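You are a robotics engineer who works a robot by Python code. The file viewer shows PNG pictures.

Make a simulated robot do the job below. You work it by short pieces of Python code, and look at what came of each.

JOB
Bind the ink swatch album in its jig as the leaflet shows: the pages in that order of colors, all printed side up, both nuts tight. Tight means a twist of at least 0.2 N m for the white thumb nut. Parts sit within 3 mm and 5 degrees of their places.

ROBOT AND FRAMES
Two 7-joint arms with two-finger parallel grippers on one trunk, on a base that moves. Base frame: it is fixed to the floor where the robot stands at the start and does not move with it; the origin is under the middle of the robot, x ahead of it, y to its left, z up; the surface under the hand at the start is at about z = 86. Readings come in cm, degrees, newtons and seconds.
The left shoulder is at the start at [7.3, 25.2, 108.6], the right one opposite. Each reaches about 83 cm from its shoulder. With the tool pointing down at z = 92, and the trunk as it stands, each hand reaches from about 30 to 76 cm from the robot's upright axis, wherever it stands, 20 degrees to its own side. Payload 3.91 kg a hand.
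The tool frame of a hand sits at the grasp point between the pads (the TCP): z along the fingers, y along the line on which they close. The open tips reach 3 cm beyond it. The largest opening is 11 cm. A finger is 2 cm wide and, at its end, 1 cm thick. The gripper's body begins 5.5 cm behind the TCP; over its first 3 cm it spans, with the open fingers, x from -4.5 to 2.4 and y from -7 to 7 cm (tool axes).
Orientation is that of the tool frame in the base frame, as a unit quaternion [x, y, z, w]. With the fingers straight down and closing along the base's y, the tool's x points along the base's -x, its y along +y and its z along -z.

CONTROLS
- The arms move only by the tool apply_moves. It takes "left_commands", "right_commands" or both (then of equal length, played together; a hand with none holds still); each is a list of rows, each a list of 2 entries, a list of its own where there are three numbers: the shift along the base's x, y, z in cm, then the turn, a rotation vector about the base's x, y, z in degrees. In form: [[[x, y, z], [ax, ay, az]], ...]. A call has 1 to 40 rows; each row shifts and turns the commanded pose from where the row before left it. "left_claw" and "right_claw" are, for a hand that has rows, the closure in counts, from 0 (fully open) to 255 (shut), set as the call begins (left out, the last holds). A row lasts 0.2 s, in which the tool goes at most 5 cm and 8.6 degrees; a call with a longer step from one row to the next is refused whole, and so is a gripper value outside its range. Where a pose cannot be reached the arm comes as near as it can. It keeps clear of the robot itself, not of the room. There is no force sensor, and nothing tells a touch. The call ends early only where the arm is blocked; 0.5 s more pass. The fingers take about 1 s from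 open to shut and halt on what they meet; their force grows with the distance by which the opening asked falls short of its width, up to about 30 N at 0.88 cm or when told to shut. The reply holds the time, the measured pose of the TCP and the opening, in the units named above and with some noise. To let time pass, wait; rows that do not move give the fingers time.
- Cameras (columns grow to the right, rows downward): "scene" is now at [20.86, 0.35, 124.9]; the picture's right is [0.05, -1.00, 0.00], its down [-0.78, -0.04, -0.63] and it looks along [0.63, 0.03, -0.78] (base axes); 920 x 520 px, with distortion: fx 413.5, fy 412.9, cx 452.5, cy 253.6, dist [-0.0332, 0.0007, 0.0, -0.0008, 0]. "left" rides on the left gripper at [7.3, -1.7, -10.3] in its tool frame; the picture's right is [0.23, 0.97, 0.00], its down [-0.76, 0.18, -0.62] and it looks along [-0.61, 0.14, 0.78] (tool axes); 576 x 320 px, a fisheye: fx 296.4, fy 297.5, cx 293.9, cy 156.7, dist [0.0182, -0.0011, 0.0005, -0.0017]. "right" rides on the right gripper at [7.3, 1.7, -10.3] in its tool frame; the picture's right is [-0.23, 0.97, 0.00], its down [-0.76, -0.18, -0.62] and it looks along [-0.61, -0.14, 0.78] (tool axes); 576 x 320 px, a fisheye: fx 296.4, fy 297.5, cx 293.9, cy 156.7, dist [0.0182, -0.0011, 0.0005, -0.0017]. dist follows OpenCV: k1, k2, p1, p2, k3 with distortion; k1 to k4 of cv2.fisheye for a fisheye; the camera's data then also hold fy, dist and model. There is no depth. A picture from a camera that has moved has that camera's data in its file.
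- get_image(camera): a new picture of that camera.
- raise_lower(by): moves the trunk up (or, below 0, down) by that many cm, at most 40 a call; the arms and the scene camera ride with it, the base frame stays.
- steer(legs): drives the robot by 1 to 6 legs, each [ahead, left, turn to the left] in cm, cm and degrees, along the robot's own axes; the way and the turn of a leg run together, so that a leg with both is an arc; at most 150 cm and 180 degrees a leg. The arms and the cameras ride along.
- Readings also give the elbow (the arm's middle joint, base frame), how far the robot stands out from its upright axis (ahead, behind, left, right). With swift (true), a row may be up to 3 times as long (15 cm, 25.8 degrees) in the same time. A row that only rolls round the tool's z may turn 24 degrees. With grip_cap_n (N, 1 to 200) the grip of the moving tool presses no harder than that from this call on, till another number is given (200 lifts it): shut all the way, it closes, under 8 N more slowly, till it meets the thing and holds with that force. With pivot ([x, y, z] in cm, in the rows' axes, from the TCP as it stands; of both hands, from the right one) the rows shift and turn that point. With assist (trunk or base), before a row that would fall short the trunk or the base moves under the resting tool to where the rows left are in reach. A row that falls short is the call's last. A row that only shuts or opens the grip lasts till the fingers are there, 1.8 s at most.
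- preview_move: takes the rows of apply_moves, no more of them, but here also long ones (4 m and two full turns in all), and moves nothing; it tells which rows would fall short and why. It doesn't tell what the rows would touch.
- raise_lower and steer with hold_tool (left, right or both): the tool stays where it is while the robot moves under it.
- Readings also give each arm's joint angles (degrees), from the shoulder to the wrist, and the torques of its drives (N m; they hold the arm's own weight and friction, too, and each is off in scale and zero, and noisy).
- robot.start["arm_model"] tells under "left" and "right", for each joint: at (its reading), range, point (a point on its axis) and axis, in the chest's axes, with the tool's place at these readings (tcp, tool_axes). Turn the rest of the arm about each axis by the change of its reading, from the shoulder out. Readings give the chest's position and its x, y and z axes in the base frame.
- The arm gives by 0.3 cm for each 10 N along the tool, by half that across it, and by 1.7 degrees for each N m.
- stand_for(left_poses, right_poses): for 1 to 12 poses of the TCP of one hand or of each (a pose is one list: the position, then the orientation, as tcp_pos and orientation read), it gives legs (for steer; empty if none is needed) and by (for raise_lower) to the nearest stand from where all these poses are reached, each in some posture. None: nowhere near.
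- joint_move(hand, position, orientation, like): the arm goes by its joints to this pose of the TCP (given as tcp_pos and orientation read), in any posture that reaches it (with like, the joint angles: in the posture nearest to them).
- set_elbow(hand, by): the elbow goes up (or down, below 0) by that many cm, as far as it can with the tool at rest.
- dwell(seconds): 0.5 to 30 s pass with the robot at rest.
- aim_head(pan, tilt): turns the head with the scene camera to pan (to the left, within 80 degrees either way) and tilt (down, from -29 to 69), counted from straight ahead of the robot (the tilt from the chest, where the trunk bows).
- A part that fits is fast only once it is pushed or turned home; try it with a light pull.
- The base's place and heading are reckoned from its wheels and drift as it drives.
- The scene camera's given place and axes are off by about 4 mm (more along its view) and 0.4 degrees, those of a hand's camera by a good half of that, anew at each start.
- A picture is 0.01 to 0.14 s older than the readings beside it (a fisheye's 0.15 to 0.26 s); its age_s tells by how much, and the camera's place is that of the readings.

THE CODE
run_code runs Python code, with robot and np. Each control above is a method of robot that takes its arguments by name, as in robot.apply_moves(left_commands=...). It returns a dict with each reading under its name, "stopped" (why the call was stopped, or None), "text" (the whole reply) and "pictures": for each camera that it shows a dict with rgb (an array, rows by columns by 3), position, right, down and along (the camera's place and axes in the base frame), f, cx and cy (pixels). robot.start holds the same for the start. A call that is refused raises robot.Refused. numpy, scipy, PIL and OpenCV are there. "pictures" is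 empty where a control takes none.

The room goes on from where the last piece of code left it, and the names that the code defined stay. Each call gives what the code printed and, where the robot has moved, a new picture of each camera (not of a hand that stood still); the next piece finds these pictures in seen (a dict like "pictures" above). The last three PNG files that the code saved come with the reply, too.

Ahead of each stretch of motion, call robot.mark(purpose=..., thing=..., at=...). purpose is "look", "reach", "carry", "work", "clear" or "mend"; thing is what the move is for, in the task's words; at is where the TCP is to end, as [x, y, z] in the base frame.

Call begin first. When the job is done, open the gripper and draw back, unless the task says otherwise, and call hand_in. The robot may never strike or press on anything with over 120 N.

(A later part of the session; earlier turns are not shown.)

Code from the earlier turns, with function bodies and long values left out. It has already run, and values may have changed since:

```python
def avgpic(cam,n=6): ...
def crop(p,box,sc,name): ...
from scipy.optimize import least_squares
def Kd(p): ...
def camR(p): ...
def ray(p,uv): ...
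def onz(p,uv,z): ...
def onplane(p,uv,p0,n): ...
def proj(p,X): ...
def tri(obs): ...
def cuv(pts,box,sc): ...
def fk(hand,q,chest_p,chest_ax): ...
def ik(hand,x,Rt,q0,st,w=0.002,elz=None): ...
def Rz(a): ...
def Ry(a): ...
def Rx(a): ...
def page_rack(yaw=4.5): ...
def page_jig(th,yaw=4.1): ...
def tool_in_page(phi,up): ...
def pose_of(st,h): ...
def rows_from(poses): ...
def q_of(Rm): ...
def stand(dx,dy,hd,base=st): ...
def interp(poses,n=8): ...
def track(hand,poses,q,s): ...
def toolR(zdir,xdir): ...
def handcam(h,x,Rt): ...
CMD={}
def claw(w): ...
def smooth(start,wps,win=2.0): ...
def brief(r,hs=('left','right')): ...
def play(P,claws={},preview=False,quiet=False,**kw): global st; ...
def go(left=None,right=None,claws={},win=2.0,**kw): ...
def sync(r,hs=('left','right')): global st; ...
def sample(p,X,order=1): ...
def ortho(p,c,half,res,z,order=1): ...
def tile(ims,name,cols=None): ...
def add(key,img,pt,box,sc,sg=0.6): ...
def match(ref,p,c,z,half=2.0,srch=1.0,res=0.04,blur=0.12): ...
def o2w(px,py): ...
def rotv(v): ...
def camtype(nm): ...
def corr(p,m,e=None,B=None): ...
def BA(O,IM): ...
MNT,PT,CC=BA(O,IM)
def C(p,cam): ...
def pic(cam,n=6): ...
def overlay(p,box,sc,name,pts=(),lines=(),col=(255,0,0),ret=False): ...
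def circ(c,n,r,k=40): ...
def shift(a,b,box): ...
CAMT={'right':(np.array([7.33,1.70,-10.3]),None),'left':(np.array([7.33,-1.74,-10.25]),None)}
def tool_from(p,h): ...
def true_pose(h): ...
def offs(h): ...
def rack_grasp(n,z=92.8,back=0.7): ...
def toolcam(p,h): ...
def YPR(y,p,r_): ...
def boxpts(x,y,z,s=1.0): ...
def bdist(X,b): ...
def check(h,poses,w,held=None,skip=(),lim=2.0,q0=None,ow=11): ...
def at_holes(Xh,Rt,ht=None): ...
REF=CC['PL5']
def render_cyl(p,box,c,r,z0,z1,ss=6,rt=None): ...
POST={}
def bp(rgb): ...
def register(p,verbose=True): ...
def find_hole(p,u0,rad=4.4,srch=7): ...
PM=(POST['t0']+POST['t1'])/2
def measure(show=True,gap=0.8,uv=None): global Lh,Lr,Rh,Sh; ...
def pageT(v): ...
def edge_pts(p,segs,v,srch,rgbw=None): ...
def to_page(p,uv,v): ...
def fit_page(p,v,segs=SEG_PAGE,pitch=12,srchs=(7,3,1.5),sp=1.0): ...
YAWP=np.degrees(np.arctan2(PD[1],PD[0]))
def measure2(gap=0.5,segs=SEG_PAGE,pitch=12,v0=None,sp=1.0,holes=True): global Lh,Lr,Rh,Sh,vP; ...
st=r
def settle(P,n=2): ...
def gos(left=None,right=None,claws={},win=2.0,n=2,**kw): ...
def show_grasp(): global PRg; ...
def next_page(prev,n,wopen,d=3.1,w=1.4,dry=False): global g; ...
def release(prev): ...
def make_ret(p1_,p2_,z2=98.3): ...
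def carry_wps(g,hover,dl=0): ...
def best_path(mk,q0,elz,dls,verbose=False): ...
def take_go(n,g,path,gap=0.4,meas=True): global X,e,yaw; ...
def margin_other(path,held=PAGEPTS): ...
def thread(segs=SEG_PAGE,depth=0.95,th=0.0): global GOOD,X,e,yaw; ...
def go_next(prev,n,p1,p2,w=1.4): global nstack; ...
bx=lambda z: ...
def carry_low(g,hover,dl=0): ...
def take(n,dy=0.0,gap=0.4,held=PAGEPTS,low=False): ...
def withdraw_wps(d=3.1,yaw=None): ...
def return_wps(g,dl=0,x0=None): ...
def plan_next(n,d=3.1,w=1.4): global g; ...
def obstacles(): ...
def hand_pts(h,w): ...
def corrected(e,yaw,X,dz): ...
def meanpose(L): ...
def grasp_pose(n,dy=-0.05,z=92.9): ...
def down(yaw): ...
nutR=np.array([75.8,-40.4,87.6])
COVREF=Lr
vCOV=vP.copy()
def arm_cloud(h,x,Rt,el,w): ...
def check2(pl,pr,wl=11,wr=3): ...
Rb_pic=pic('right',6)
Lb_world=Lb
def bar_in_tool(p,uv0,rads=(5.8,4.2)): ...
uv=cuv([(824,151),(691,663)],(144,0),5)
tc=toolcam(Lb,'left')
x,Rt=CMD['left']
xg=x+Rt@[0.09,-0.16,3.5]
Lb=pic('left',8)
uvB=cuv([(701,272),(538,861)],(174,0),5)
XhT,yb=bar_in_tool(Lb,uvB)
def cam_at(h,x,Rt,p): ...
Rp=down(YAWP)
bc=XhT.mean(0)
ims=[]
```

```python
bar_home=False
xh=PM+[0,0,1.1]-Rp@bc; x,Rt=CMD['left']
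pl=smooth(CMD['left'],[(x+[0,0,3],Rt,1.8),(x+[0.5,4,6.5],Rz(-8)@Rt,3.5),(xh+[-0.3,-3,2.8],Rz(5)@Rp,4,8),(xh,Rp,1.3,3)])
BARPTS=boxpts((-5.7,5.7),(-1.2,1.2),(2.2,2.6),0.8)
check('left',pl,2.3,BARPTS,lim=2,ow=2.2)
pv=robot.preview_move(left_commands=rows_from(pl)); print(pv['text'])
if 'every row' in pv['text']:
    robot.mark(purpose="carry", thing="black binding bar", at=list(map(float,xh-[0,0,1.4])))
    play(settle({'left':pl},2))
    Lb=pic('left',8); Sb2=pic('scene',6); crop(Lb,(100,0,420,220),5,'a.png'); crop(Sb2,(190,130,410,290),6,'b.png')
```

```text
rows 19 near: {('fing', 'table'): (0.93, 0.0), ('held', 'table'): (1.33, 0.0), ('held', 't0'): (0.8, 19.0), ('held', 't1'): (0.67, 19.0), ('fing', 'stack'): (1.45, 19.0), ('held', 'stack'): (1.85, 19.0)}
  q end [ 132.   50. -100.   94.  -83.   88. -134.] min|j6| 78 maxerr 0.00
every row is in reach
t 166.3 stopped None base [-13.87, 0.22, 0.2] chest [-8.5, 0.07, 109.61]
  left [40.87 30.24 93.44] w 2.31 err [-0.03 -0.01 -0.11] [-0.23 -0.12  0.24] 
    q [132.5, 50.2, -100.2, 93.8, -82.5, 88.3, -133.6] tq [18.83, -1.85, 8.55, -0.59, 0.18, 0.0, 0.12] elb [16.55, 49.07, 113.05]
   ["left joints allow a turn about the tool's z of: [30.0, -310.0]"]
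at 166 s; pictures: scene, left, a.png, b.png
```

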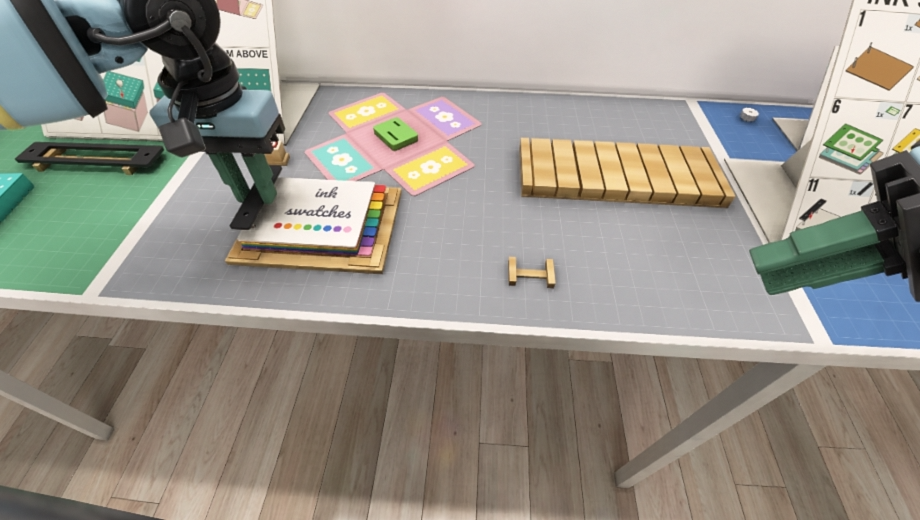

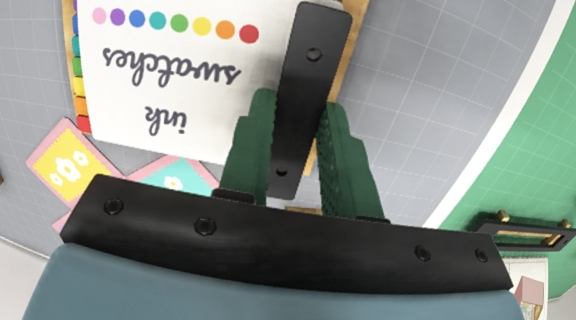

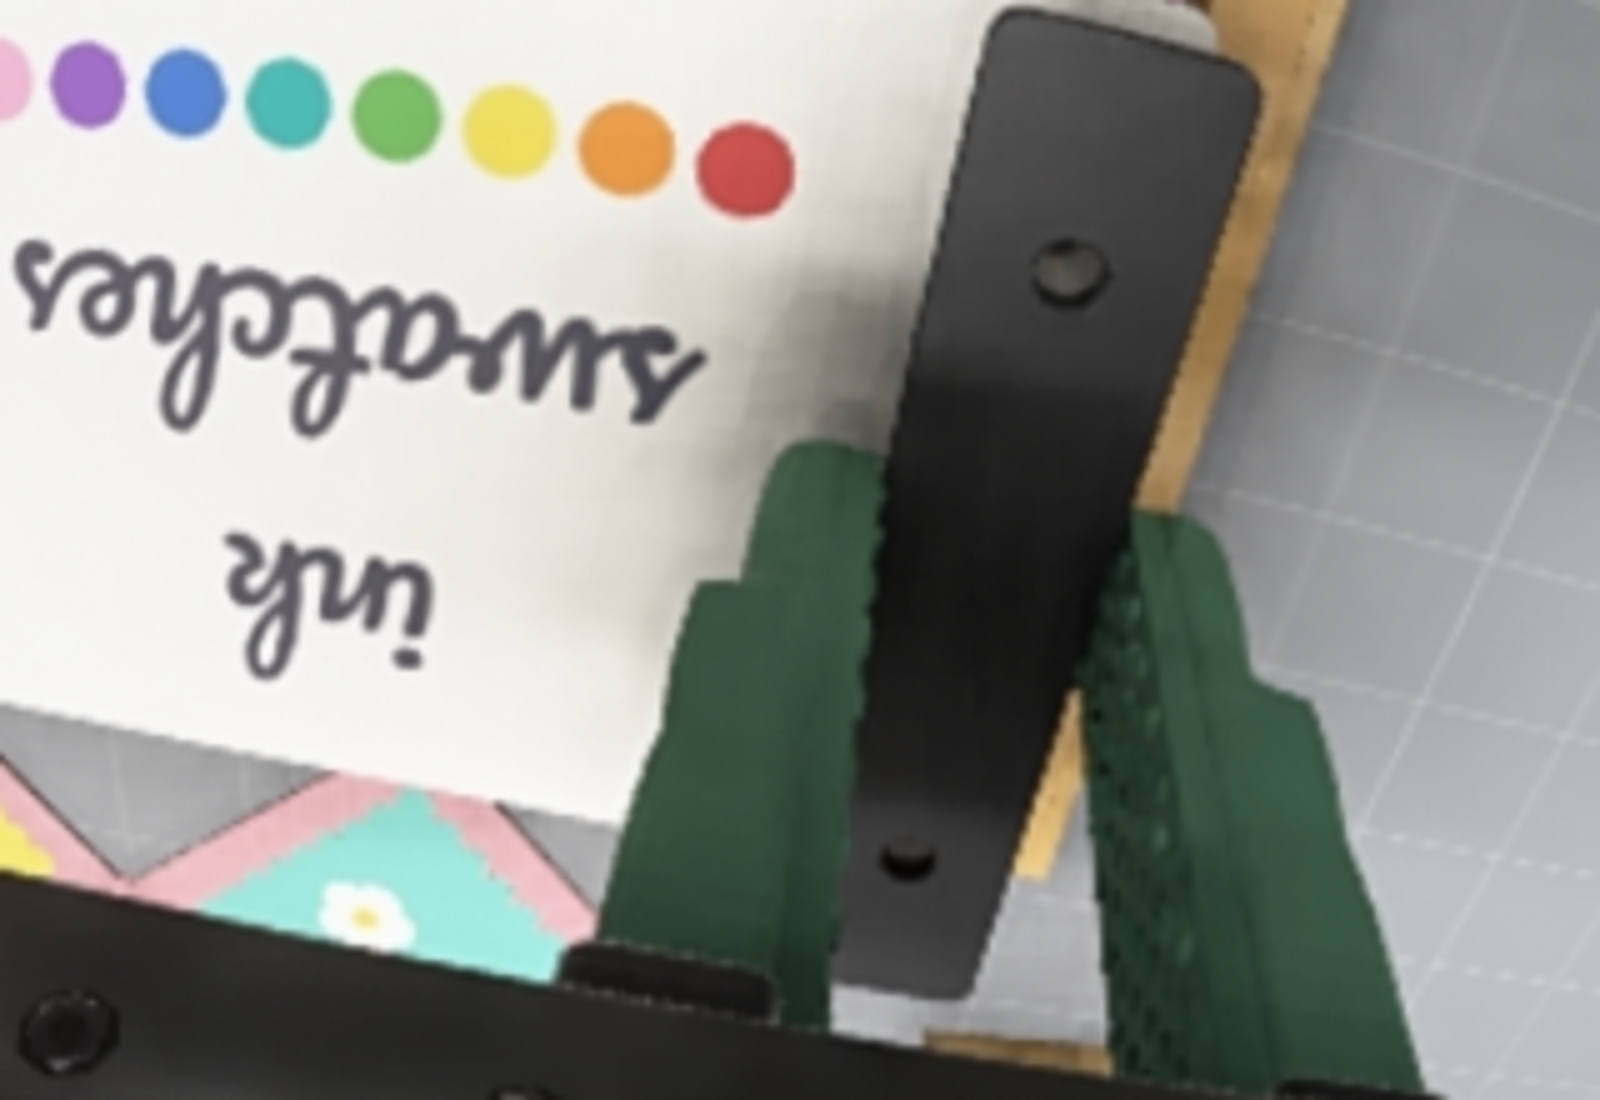

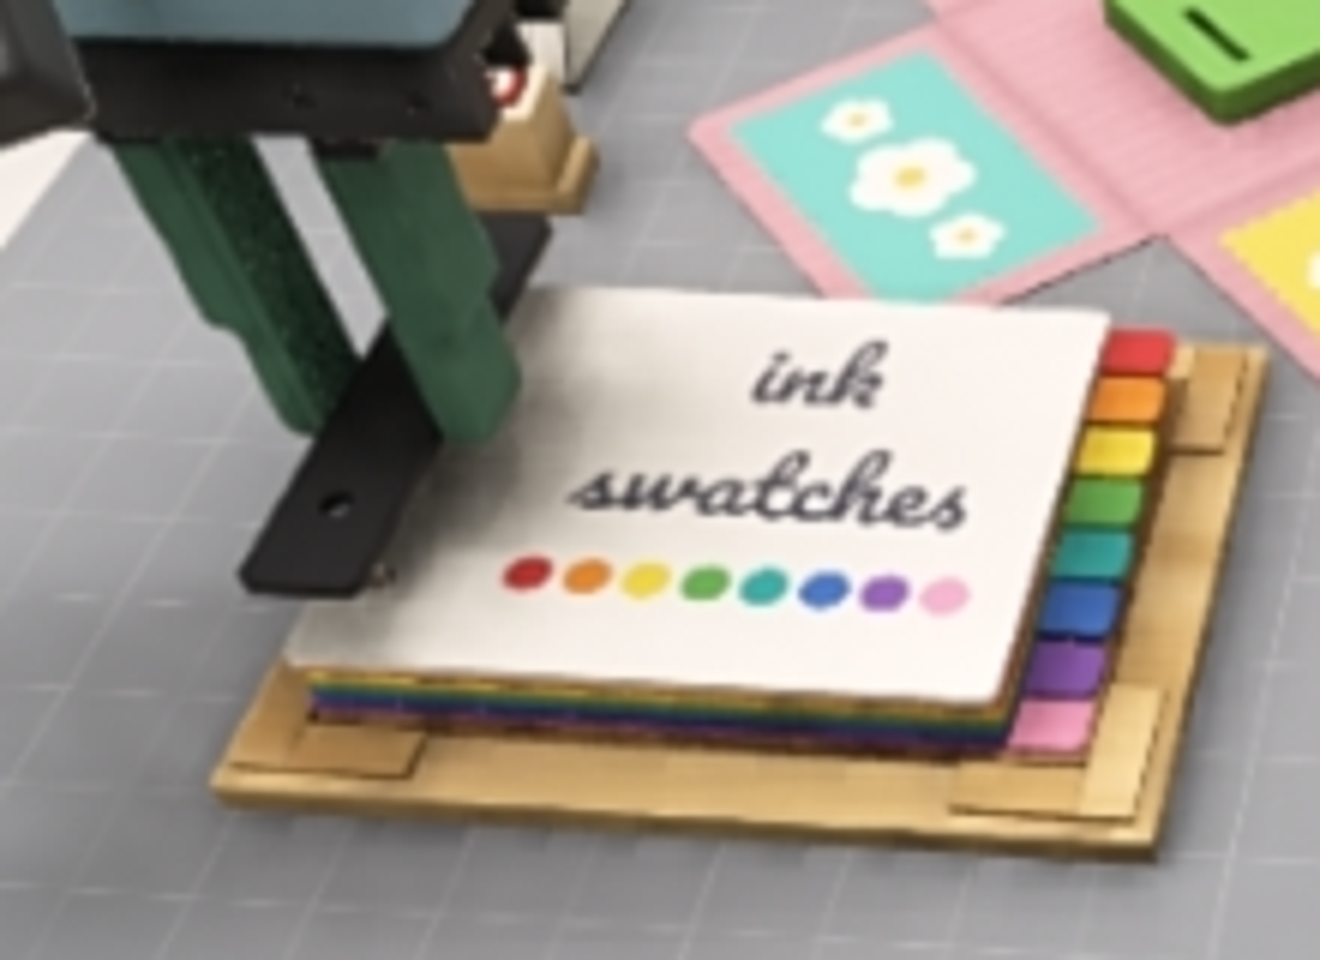

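```python
oC,MC=pageT(np.r_[vCOV[:4],0,0]); ZC=oC[2]
def cov_xy(a,b): return oC+MC[:,:2]@[a,b]
def dot_centre(p,c,z=None,half=0.62):
    z=ZC if z is None else z; res=0.02; c=np.array(c[:2],float)
    for it in range(3):
        I=ortho(p,c,half,res,z,3); n=I.shape[0]//2; yy,xx=np.mgrid[-n:n+1,-n:n+1]*res; rr=np.hypot(xx,yy)
        D=I.min(-1); hi=np.median(D[(rr>0.55)&(rr<0.62)]); lo=np.median(D[rr<0.25]); w=np.clip((hi-D)/(hi-lo)*2-0.5,0,1)*(rr<0.6)
        c=c-np.array([(w*yy).sum(),(w*xx).sum()])/w.sum()
    return np.r_[c,z]
DOTS=np.array([dot_centre(COVREF,onz(COVREF,cuv(p_,(180,0),2.4),ZC)) for p_ in [(360,147),(369,110),(378,74),(386,38)]]); print((DOTS-oC)@MC)
TXT=[(cov_xy(4.6,-0.3),0.8),(cov_xy(5.9,-0.3),0.8),(cov_xy(7.0,-0.3),0.6)]
def reg_cover(p,verbose=True,dots=range(4),txt=TXT,edges=(((3.5,5.675),(12.5,5.675)),),prior=(.4,.4,.4,.25,.25,.4)):
    cam=p
    for it in range(2):
        X_=[];U=[];sg=[]
        for i in dots:
            u=proj(cam,DOTS[i])
            if 10<u[1]<310: X_.append(DOTS[i]); U.append(proj(cam,dot_centre(cam,DOTS[i]))); sg.append(.15)
        for c,h in txt:
            m,sc=match(COVREF,cam,c[:2],ZC,h,0.5,0.02,0.06)
            if m is not None and sc>0.85: X_.append(np.r_[c[:2],ZC]); U.append(proj(cam,m)); sg.append(.25)
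        X_=np.array(X_);U=np.array(U);sg=np.array(sg); vv_=np.r_[vCOV[:4],0,0]
        E=edge_pts(cam,edges,vv_,4) if len(edges) else np.zeros((0,3))
        A=np.array([s[0] for s in edges])[E[:,0].astype(int)] if len(E) else None
        def f(v):
            c=corr(p,np.zeros(6),v); r_=[((proj(c,X_).reshape(-1,2)-U)/sg[:,None]).ravel(),v/np.array(prior)]
            if len(E):
                q=to_page(c,E[:,1:],vv_); vert=np.array([s[0][0]==s[1][0] for s in edges])[E[:,0].astype(int)]
                r_.append(np.where(vert,q[:,0]-A[:,0],q[:,1]-A[:,1])/0.06)
            return np.concatenate(r_)
        s=least_squares(f,np.zeros(6),loss='soft_l1',f_scale=1.0); cam=corr(p,np.zeros(6),s.x)
    if verbose: print('reg',s.x.round(3).tolist(),'n',len(X_),len(E),'res px',(proj(cam,X_)-U).round(2).tolist())
    return cam
def bar_measure():
    global Lb,Lc
    Lb=pic('left',8); Lc=reg_cover(Lb)
    # bar holes: known depth in the tool frame, rays from this picture
    tc=toolcam(Lb,'left'); dist=np.linalg.norm(XhT-tc['position'],axis=1)
    Xw=Lc['position']+ray(Lc,uvB)*dist[:,None]; d=Xw[1]-Xw[0]
    e=PM-Xw.mean(0); yaw=YAWP-np.degrees(np.arctan2(d[1],d[0]))
    print('holes',Xw,'need',e.round(3).tolist(),'yaw %.2f'%yaw)
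    a=[overlay(Lc,tuple(int(v) for v in np.r_[u.round()-16,u.round()+16]),14,None,[x],[circ(x,[0,0,1],0.315),circ(POST[k],[0,0,1],0.25),circ([*POST[k][:2],x[2]],[0,0,1],0.1)],col=(0,255,0),ret=True) for u,x,k in zip(uvB,Xw,('t0','t1'))]
    tile([np.clip(i*1.8,0,255) for i in a],'m.png'); return e,yaw,Xw
e,yaw,Xw=bar_measure()
overlay(pic('scene'),(220,180,290,250),12,'b.png',[*Xw,POST['t0'],cov_xy(-1.2,-5.675),DOTS[0]])
```

```text
[[ 2.99 -3.07  0.  ]
 [ 4.21 -3.07  0.  ]
 [ 5.43 -3.07  0.  ]
 [ 6.65 -3.07  0.  ]]
reg [0.129, -0.068, -0.296, 0.053, -0.01, -0.022] n 6 75 res px [[-0.02, 0.0], [-0.0, 0.06], [-0.02, 0.01], [-0.0, -0.04], [0.16, -0.14], [0.03, -0.01]]
holes [[37.63 30.05 90.99]
 [44.61 30.49 91.  ]] need [-0.189, -0.066, -0.749] yaw -0.14
at 166 s; pictures: m.png, b.png
```

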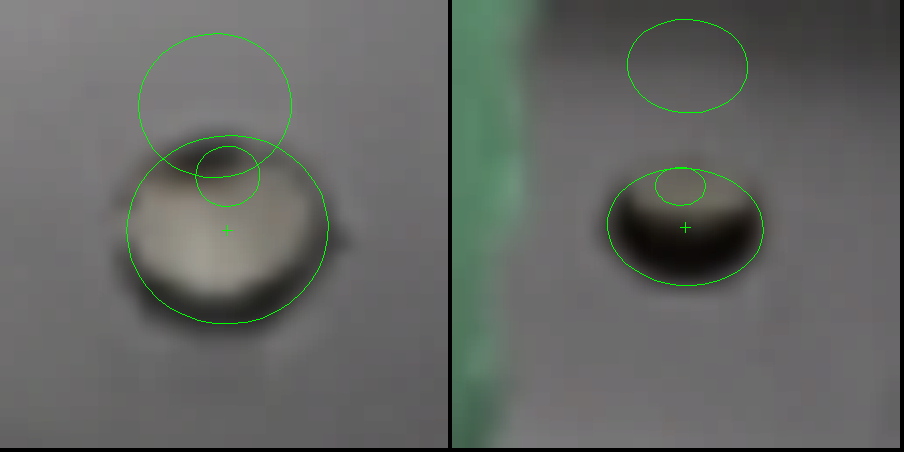

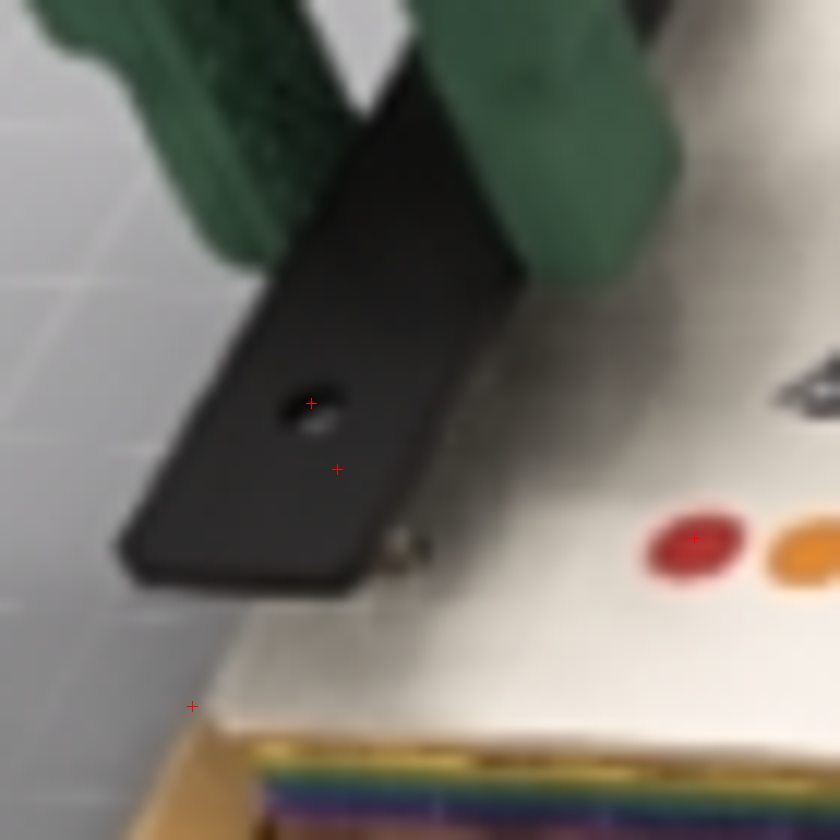

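```python
x,Rt=CMD['left']; c=Xw.mean(0); t=(c+Rz(yaw)@(x-c)+[e[0],e[1],-0.3],Rz(yaw)@Rt)
gos(left=[(t[0],t[1],0.3,1)],win=1.5)
e,yaw,Xw=bar_measure()
```

```text
t 167.4 stopped None base [-13.87, 0.22, 0.2] chest [-8.5, 0.07, 109.61]
  left [40.61 30.19 93.18] w 2.31 err [-0.1   0.01 -0.07] [-0.11 -0.   -0.08] 
    q [132.3, 50.6, -100.2, 94.6, -82.7, 88.1, -133.7] tq [18.37, -0.93, 8.54, -0.79, 0.19, -0.01, 0.08] elb [16.29, 49.13, 112.73]
   ["left joints allow a turn about the tool's z of: [30.0, -310.0]"]
reg [0.122, -0.162, -0.216, 0.01, 0.014, 0.052] n 6 75 res px [[-0.0, 0.03], [0.01, 0.0], [-0.05, 0.01], [0.0, 0.0], [0.11, -0.11], [0.02, -0.04]]
holes [[37.36 30.   90.77]
 [44.35 30.39 90.77]] need [0.082, 0.009, -0.523] yaw 0.30
at 167 s; pictures: scene, m.png
```

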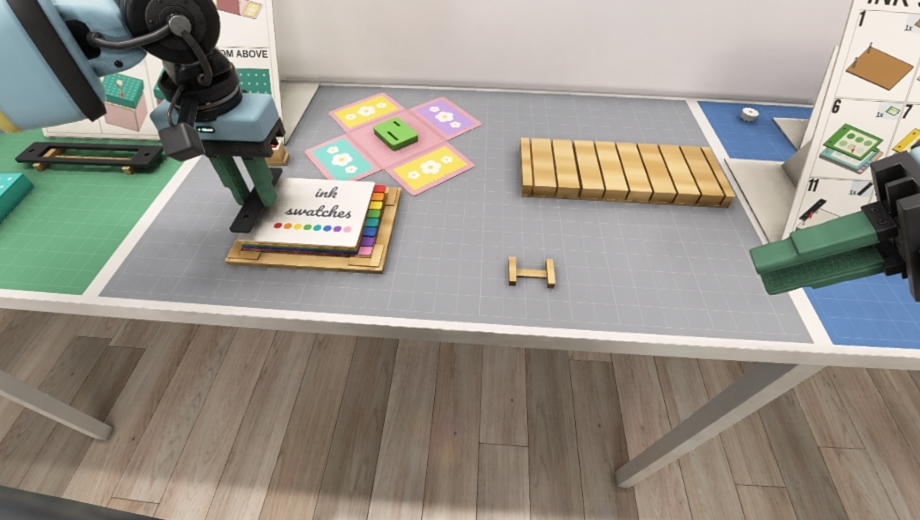

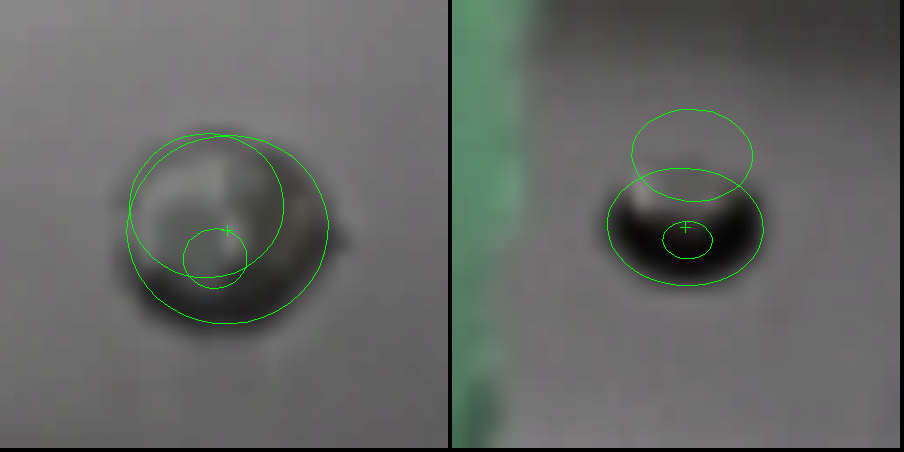

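```python
x,Rt=CMD['left']; c=Xw.mean(0); t=(c+Rz(yaw*.7)@(x-c)+[0.05,0.01,0],Rz(yaw*.7)@Rt)
gos(left=[(t[0]-[0,0,0.08],t[1],0.1,0.4),(t[0]-[0,0,0.82],t[1],0.3,1)],win=1.3)
e,yaw,Xw=bar_measure(); crop(Lb,(220,0,400,210),5,'a.png')
```

```text
t 168.9 stopped None base [-13.87, 0.22, 0.2] chest [-8.52, 0.1, 109.83]
  left [40.72 30.24 92.35] w 2.31 err [-0.04  0.05 -0.08] [-0.11 -0.   -0.29] 
    q [132.2, 50.3, -101.9, 94.4, -82.8, 86.3, -133.8] tq [18.62, -0.86, 8.68, -0.66, 0.12, -0.01, 0.08] elb [16.28, 49.18, 113.13]
   ["left joints allow a turn about the tool's z of: [30.0, -310.0]"]
reg [0.136, -0.271, -0.182, -0.002, 0.016, 0.009] n 6 75 res px [[-0.01, 0.01], [0.03, 0.04], [-0.06, 0.01], [-0.0, -0.01], [0.12, -0.17], [0.01, -0.05]]
holes [[37.48 30.02 89.89]
 [44.47 30.4  89.89]] need [-0.039, -0.006, 0.36] yaw 0.35
at 169 s; pictures: scene, left, m.png, a.png
```

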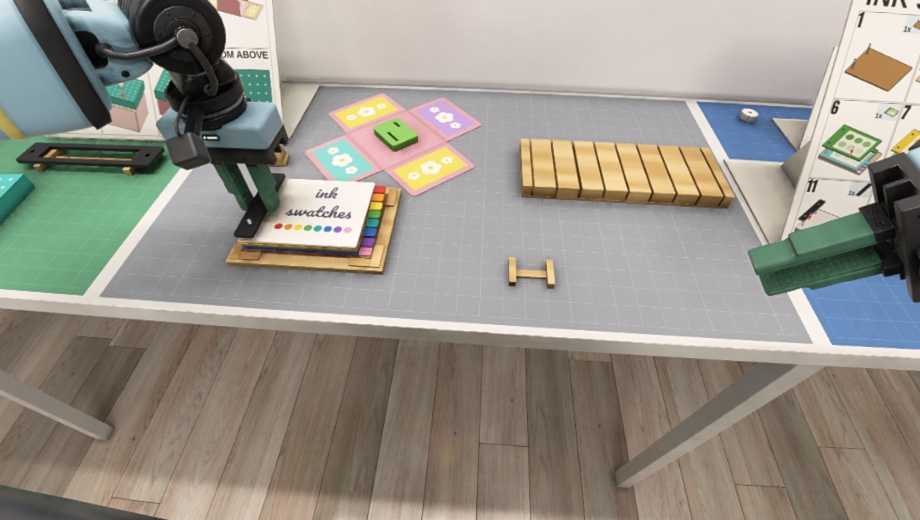

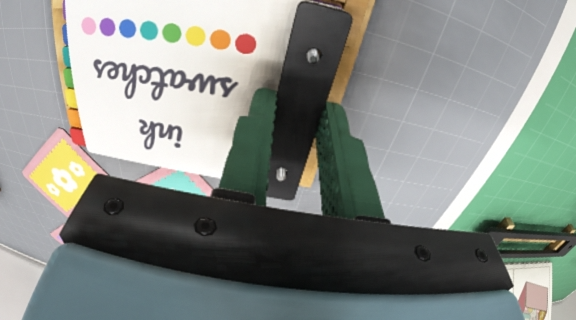

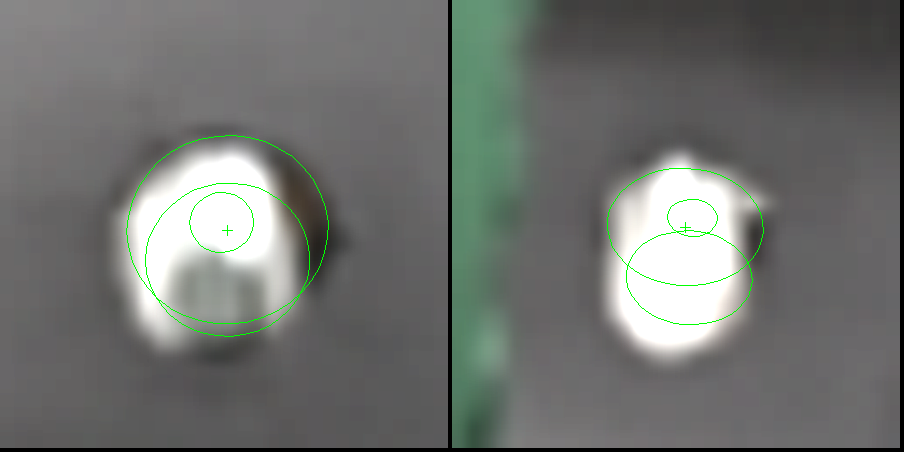

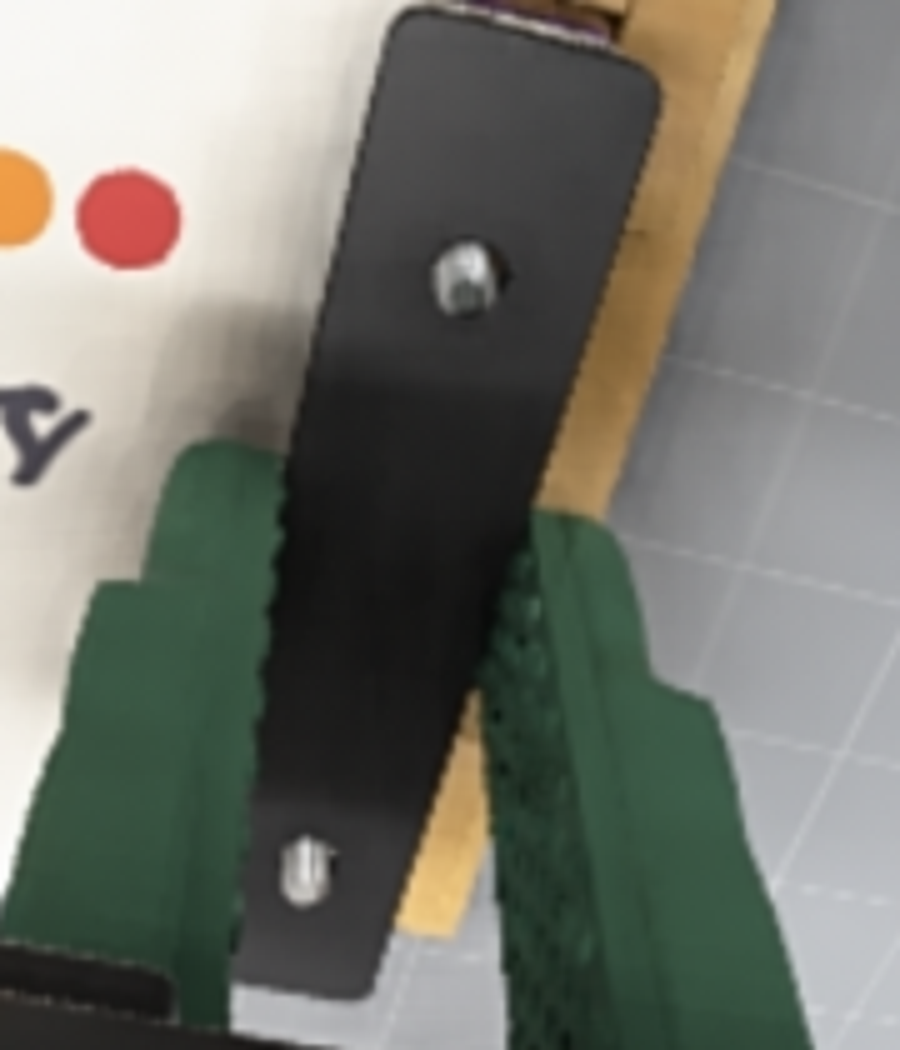

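```python
robot.mark(purpose="clear", thing="black binding bar", at=list(map(float,CMD['left'][0]+[0,0,12])))
play({'left':[CMD['left']]*5},claws={'left':claw(4.6)})
Lbar=pic('left',8); Sbar=pic('scene',6); crop(Lbar,(200,0,420,220),5,'a.png'); crop(Sbar,(200,150,330,280),7,'b.png')
b0=np.array([-13.87,0.22,0])
for nm,a,b in [('kneeR',(750,450),(275,105)),('kneeL',(255,345),(95,455)),('thighR',(620,845),(528,270)),('thighL',(180,672),(318,595))]:
    X_,res=tri([(Rb_pic,cuv(a,(340,30),6)),(Lb_world,cuv(b,(400,0),4))]); print(nm,X_-b0,res)
print('toes',onz(Rb_pic,cuv([(600,125),(715,135),(930,182),(1068,215)],(340,30),6),1)-b0)
for pt in [(530,955),(600,1000),(690,880),(560,820),(470,950)]:
    uv=cuv(pt,(400,0),4); print(pt,[(onplane(Lb_world,uv,[0,y,0],np.array([0,1.,0]))-b0).round(0).tolist() for y in (4,8,12)])
```

```text
t 170.1 stopped None base [-13.87, 0.22, 0.2] chest [-8.52, 0.1, 109.83]
  left [40.72 30.24 92.36] w 4.63 err [-0.04  0.05 -0.07] [-0.23 -0.01 -0.17] 
    q [132.2, 50.3, -101.9, 94.4, -82.8, 86.4, -133.6] tq [18.64, -1.22, 8.6, -0.7, 0.11, -0.06, 0.08] elb [16.28, 49.18, 113.13]
   ["left joints allow a turn about the tool's z of: [30.0, -310.0]"]
kneeR [ 15.14 -11.63  46.74] [array([-0.1,  0.1]), array([-0.1, -0.1])]
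kneeL [15.66 10.6  48.46] [array([ 0.3, -0.8]), array([0.7, 0.6])]
thighR [  3.02 -11.4   57.  ] [array([-0.,  0.]), array([-0., -0.])]
thighL [ 3.48 10.14 57.23] [array([-0. ,  0.1]), array([-0.1, -0.1])]
toes [[  9.13  15.28   1.  ]
 [  9.75   7.15   1.  ]
 [  9.39  -7.13   1.  ]
 [  9.26 -15.9    1.  ]]
(530, 955) [[19.0, 4.0, 89.0], [10.0, 8.0, 85.0], [1.0, 12.0, 81.0]]
(600, 1000) [[16.0, 4.0, 90.0], [6.0, 8.0, 87.0], [-4.0, 12.0, 83.0]]
(690, 880) [[-0.0, 4.0, 83.0], [-14.0, 8.0, 78.0], [-28.0, 12.0, 73.0]]
(560, 820) [[10.0, 4.0, 82.0], [-1.0, 8.0, 76.0], [-12.0, 12.0, 70.0]]
(470, 950) [[23.0, 4.0, 89.0], [15.0, 8.0, 85.0], [7.0, 12.0, 81.0]]
at 170 s; pictures: scene, left, a.png, b.png
```

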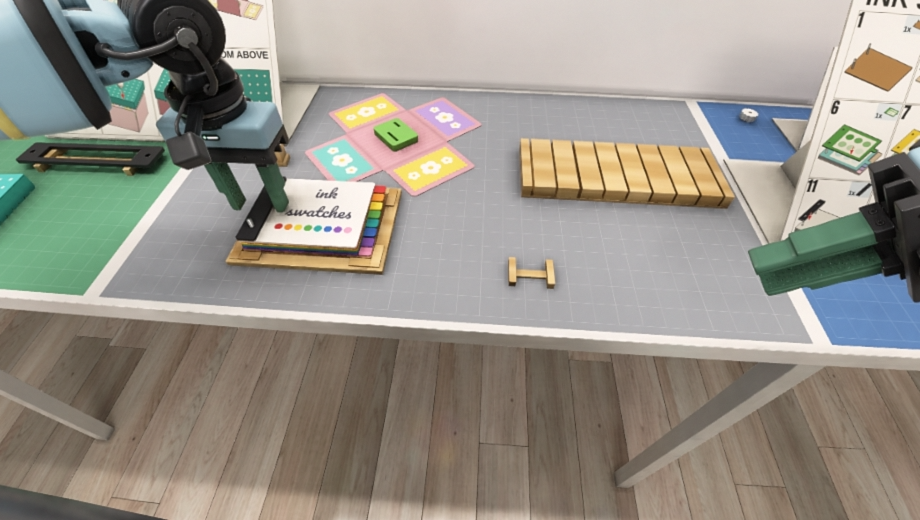

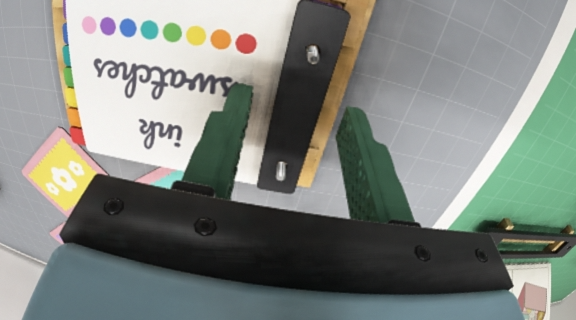

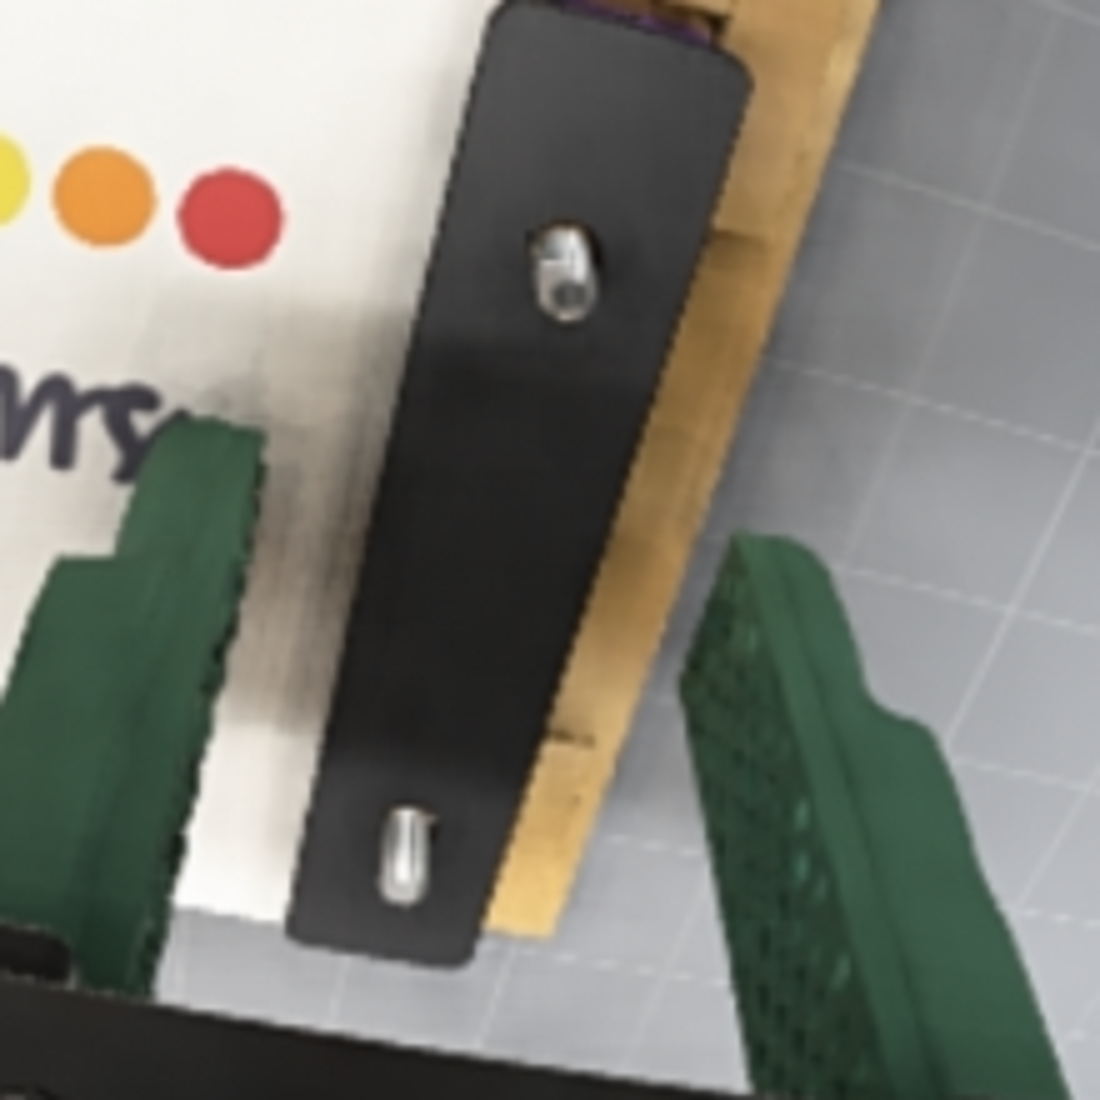

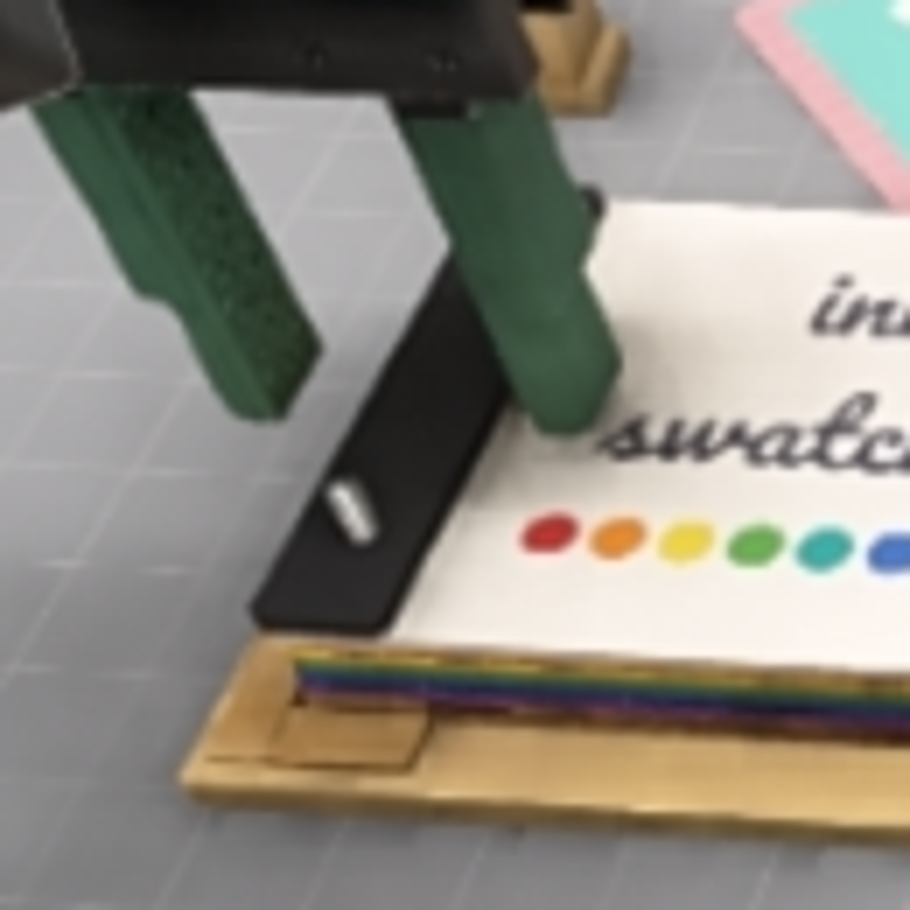

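```python
Lbar_c=reg_cover(Lbar)
uv=cuv([(567,296),(403,883)],(200,0),5)
for k,u in zip(('t0','t1'),uv): print(k,onz(Lbar_c,u,90.25),tri([(Lbar_c,u),(REF,proj(REF,POST[k]))])[0],POST[k])
print('bar top',[onplane(Lbar_c,u,PM+[0,s,0],Rz(YAWP)[:,1]) for u,s in zip(cuv([(430,290),(660,400)],(200,0),5),(-1.2,1.2))])
print('box',tri([(Rb_pic,cuv((1040,885),(340,30),6)),(Lb_world,cuv((482,103),(400,0),4))]))
_obst1=obstacles
def obstacles():
    B=_obst1(); M=Rz(3.6)
    B['wall']=(np.array([82.05,-40.4,110])+M@[5,0,0],M,np.array([5,200,60]))
    Ms=M@Ry(26.7); s0=np.array([67.6,-46.1,86.2]); B['sign']=(s0+Ms@[0.2,-10,7.6],Ms,np.array([0.25,10,7.7])); B['signfoot']=(s0+M@[4.7,-9.8,0],M,np.array([4.8,10,0.3]))
    B['strutR']=(np.array([58,-55,93]),M,np.array([5.5,13.5,7]))
    Ml=M@Ry(30); l0=np.array([57.96,35.3,86.2]); B['leafletL']=(l0+Ml@[0.2,21,15],Ml,np.array([0.25,21.2,15.2])); B['leafletLback']=(l0+M@[12,21,7],M,np.array([6,21.2,7]))
    B['stamp']=(np.array([52.5,33.2,87.5]),np.eye(3),np.array([2.2,2.2,2]))
    return B
def check_at(h,s_,q0,poses,w,**kw):
    global st
    keep=st; st=dict(s_); 
    try: return check(h,poses,w,q0=q0,**kw)
    finally: st=keep
def rel2(pose,dx,dy,hd,b=None):
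    b=st['robot x, y, heading'] if b is None else b; M=Rz(hd-b[2]); return M@(pose[0]-[b[0],b[1],0])+[dx,dy,0],M@pose[1]
TILT=10; RnR=Rz(3.6)@Rx(-TILT)@down(0); print(RnR[:,2])
gR=nutR-[0,0,0.0]-RnR@[0,0,2.1]; preR=gR-RnR[:,2]*6
x,Rt=CMD['left']; ride=(np.array([33,34,104.]),down(20))
pl0=smooth(CMD['left'],[(x+[0,0,4],Rt,2),ride]); tr0=track('left',interp(pl0,2),np.array(st['left_joint angles']),st); print(tr0[-1][0],tr0[-1][2])
for dx,dy,hd in [(10,-20,-40),(12,-20,-35),(12,-16,-35),(14,-20,-30),(9,-17,-45)]:
    s_=stand(dx,dy,hd,robot.start); r0=rel2(ride,dx,dy,hd)
    path=smooth(r0,[(preR+[-1,2,5],RnR),(preR,RnR,2),(gR,RnR,1.5)])
    print((dx,dy,hd),r0[0],'chest corner',(Rz(hd)@[10,10,0])[:2]+[dx,dy]); t_=check_at('left',s_,tr0[-1][0],path,4.4,lim=8,skip=('otherhand','table','rack','leafletRfoot','signfoot')); print('  elbow',t_[-1][2])
```

```text
reg [0.115, -0.143, -0.222, 0.0, 0.026, -0.002] n 6 58 res px [[0.01, 0.03], [0.02, 0.02], [-0.08, 0.02], [0.0, -0.01], [0.13, -0.21], [-0.0, -0.08]]
t0 [37.58 29.99 90.25] [37.51 29.96 90.47] [37.46 30.   90.25]
t1 [44.5  30.38 90.25] [44.4  30.38 90.36] [44.41 30.41 90.25]
bar top [array([37.67, 28.81, 90.83]), array([38.53, 31.26, 89.57])]
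box (array([-48.26, -22.78,   6.13]), [array([ 0.4, -0.8]), array([0.7, 0.6])])
[ 0.01 -0.17 -0.98]
[ 146.26   61.82  -97.68  106.43  -74.12  100.9  -114.78] [  9.81  53.26 116.38]
(10, -20, -40) [ 67.6  -24.45 104.  ] chest corner [ 24.09 -18.77]
rows 14 near: {('body', 'leafletR'): (5.34, 1.5), ('body', 'wall'): (1.74, 14.0), ('cam', 'leafletR'): (2.41, 3.5), ('fore', 'wall'): (3.09, 13.0), ('wrist', 'wall'): (1.34, 14.0), ('flange', 'wall'): (2.37, 14.0), ('fing', 'wall'): (5.14, 14.0), ('fing', 'sign'): (3.21, 10.0), ('body', 'sign'): (0.73, 13.0), ('cam', 'strutR'): (3.88, 13.5), ('cam', 'sign'): (4.12, 14.0), ('flange', 'sign'): (4.65, 14.0), ('fore', 'leafletR'): (7.96, 12.0), ('wrist', 'sign'): (7.47, 14.0)}
  q end [ 128.   41. -102.   77.  -81.   74. -101.] min|j6| 74 maxerr 0.00
  elbow [ 65.1   -7.84 111.22]
(12, -20, -35) [ 69.77 -19.41 104.  ] chest corner [ 25.93 -17.54]
rows 15 near: {('body', 'wall'): (1.74, 15.0), ('flange', 'wall'): (2.37, 15.0), ('wrist', 'wall'): (1.34, 15.0), ('fore', 'wall'): (2.9, 13.0), ('fing', 'wall'): (5.14, 15.0), ('cam', 'leafletR'): (3.89, 5.0), ('fing', 'sign'): (3.21, 11.0), ('body', 'sign'): (0.73, 14.0), ('cam', 'strutR'): (3.88, 14.5), ('cam', 'sign'): (4.12, 15.0), ('flange', 'sign'): (4.65, 15.0), ('wrist', 'sign'): (7.47, 15.0)}
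  q end [ 127.   33. -101.   75.  -81.   74. -100.] min|j6| 74 maxerr 0.00
  elbow [ 65.58  -7.68 111.3 ]
(12, -16, -35) [ 69.77 -15.41 104.  ] chest corner [ 25.93 -13.54]
rows 16 near: {('body', 'wall'): (1.74, 16.0), ('flange', 'wall'): (2.37, 16.0), ('wrist', 'wall'): (1.34, 16.0), ('fore', 'wall'): (3.19, 12.0), ('fing', 'wall'): (5.14, 16.0), ('cam', 'leafletR'): (4.17, 6.0), ('fing', 'sign'): (3.21, 12.0), ('body', 'sign'): (0.73, 15.0), ('cam', 'strutR'): (3.88, 15.5), ('cam', 'sign'): (4.12, 16.0), ('flange', 'sign'): (4.65, 16.0), ('fore', 'leafletR'): (7.87, 14.5), ('wrist', 'sign'): (7.47, 16.0)}
  q end [ 126.   26. -101.   66.  -80.   75. -102.] min|j6| 75 maxerr 0.00
  elbow [ 64.8   -7.93 111.01]
(14, -20, -30) [ 71.5  -14.38 104.  ] chest corner [ 27.66 -16.34]
rows 16 near: {('body', 'wall'): (1.74, 16.0), ('flange', 'wall'): (2.37, 16.0), ('fing', 'wall'): (5.14, 16.0), ('wrist', 'wall'): (1.34, 16.0), ('fore', 'wall'): (2.8, 13.5), ('cam', 'leafletR'): (4.71, 6.0), ('fing', 'sign'): (3.21, 12.0), ('body', 'sign'): (0.73, 15.0), ('cam', 'strutR'): (3.88, 15.5), ('cam', 'sign'): (4.12, 16.0), ('flange', 'sign'): (4.65, 16.0), ('wrist', 'sign'): (7.47, 16.0)}
  q end [ 127.   25. -101.   73.  -81.   74. -100.] min|j6| 74 maxerr 0.00
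  elbow [ 65.83  -7.6  111.34]
(9, -17, -45) [ 66.   -26.46 104.  ] chest corner [ 23.14 -17.  ]
rows 13 near: {('body', 'leafletR'): (2.99, 1.0), ('cam', 'leafletR'): (1.7, 3.5), ('flange', 'leafletR'): (6.74, 1.5), ('fing', 'leafletR'): (6.06, 0.0), ('body', 'wall'): (1.74, 13.0), ('fore', 'wall'): (3.05, 10.5), ('wrist', 'wall'): (1.34, 13.0), ('flange', 'wall'): (2.37, 13.0), ('fing', 'wall'): (5.14, 13.0), ('fing', 'sign'): (3.21, 10.5), ('body', 'sign'): (0.73, 12.0), ('cam', 'strutR'): (3.88, 12.5), ('cam', 'sign'): (4.12, 13.0), ('flange', 'sign'): (4.65, 13.0), ('wrist', 'sign'): (7.47, 13.0)}
  q end [ 128.   44. -102.   76.  -82.   74. -101.] min|j6| 74 maxerr 0.00
  elbow [ 65.21  -7.8  111.12]
at 170 s; pictures: none, as the robot has not moved
```

```python
ride=(np.array([35,37,105.]),down(8))
pl0=smooth(CMD['left'],[(x+[0,0,4],Rt,2),ride]); t0_=check('left',pl0,4.6,lim=2)
# sweep of both arms while the base moves
legs=[[9.5,-3.2,-38.2],[20.5,0,0]]
b=np.array(st['robot x, y, heading']); sweep=[b.copy()]
for a,l,t in legs:
    for k in range(10):
        b=b+np.r_[(Rz(b[2]+t/20)@[a/10,l/10,0])[:2],t/10]; sweep.append(b.copy())
print(b); B=obstacles(); res={}
for h,pose,el,w in (('left',ride,t0_[-1][2],4.6),('right',CMD['right'],np.array(st['right_elbow']),2.2)):
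    for s_ in sweep:
        p=rel2(pose,*s_); e2=rel2((el,np.eye(3)),*s_)[0]; A,ra=arm_cloud(h,*p,e2,w)
        for k,bb in B.items(): res[h,k]=min(res.get((h,k),99),round(float((bdist(A,bb)-ra).min()),1))
print({k:v for k,v in res.items() if v<9})
play({'left':pl0})
if not st['stopped'] and min(res.values())>4:
    robot.mark(purpose="reach", thing="white thumb nut (behind the leaflet)", at=list(map(float,gR)))
    r=robot.steer(legs=legs); sync(r); brief(r); print(r['stands out'])
```

```text
rows 8 near: {('fing', 'stack'): (0.33, 0.0)}
  q end [ 146.   62.  -97.   99.  -76.  103. -134.] min|j6| 86 maxerr 0.00
[ 10.09 -18.39 -38.  ]
{('left', 'wall'): 4.1}
t 172.2 stopped None base [-13.87, 0.22, 0.2] chest [-8.57, 0.07, 109.41]
  left [ 34.92  37.02 104.92] w 4.63 err [-0.08  0.02 -0.08] [ 0.14 -0.33 -0.09] 
    q [146.9, 62.0, -97.5, 99.6, -75.5, 103.0, -133.8] tq [14.79, -4.56, 8.06, -1.46, 0.14, 0.03, 0.08] elb [9.72, 53.79, 116.13]
   ["left joints allow a turn about the tool's z of: [40.0, -310.0]"]
t 175.9 stopped None base [9.33, -17.92, -38.6] chest [13.89, -22.03, 109.48]
  left [ 70.89 -20.09 104.98] w 4.63 err [0. 0. 0.] [0. 0. 0.] 
    q [146.9, 61.9, -97.5, 99.6, -75.4, 103.1, -133.8] tq [15.08, -4.36, 8.32, -1.56, 0.17, -0.02, 0.05] elb [61.3, 8.25, 116.35]
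  right [ 29.48 -63.83 100.56] w 2.19 err [0. 0. 0.] [0. 0. 0.] 
    q [168.1, 68.0, -137.2, 117.6, -33.7, 52.2, 25.4] tq [10.16, -7.19, 8.22, -1.24, 0.73, -0.17, 0.04] elb [-10.14, -72.87, 117.63]
[54.3, 30.6, 60.2, 63.1]
at 176 s; pictures: scene, right, left
```

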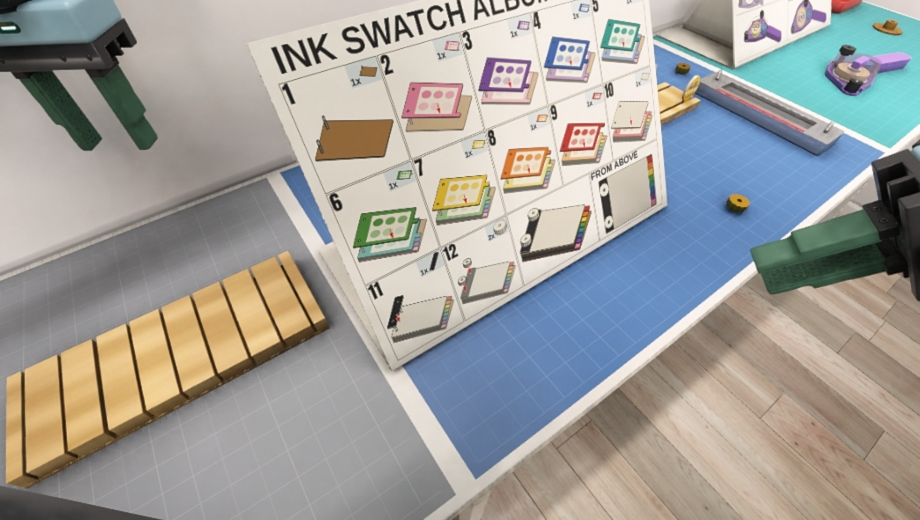

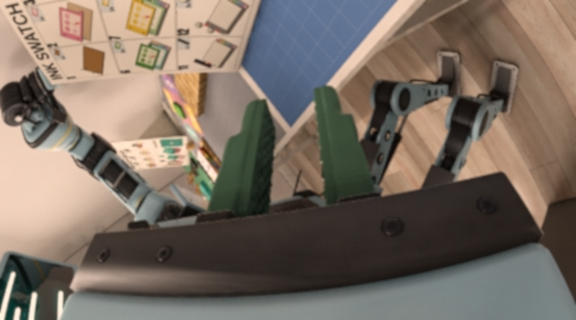

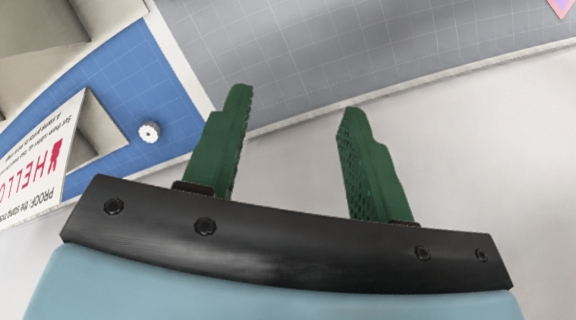

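```python
st=robot.dwell(seconds=0.5); sync(st)
Ln=pic('left',8); Sn=pic('scene',6)
crop(Ln,(0,0,260,230),6,'a.png'); crop(Sn,(240,0,680,380),3.5,'b.png')
print('leaflet corner',onz(Sn,[391,370],86.2),onz(Sn,[667,207],86.2), onplane(Sn,[248,43],onz(Sn,[391,370],86.2),Rz(3.4)[:,1]))
print('back edge',onz(Ln,[[250,132],[400,82],[560,43]],86.1))
```

```text
leaflet corner [ 44.39 -34.18  86.2 ] [ 46.43 -76.24  86.2 ] [ 58.35 -33.35 112.73]
back edge [[ 80.74 -28.62  86.1 ]
 [ 79.43 -10.41  86.1 ]
 [ 78.59  13.15  86.1 ]]
at 176 s; pictures: scene, a.png, b.png
```

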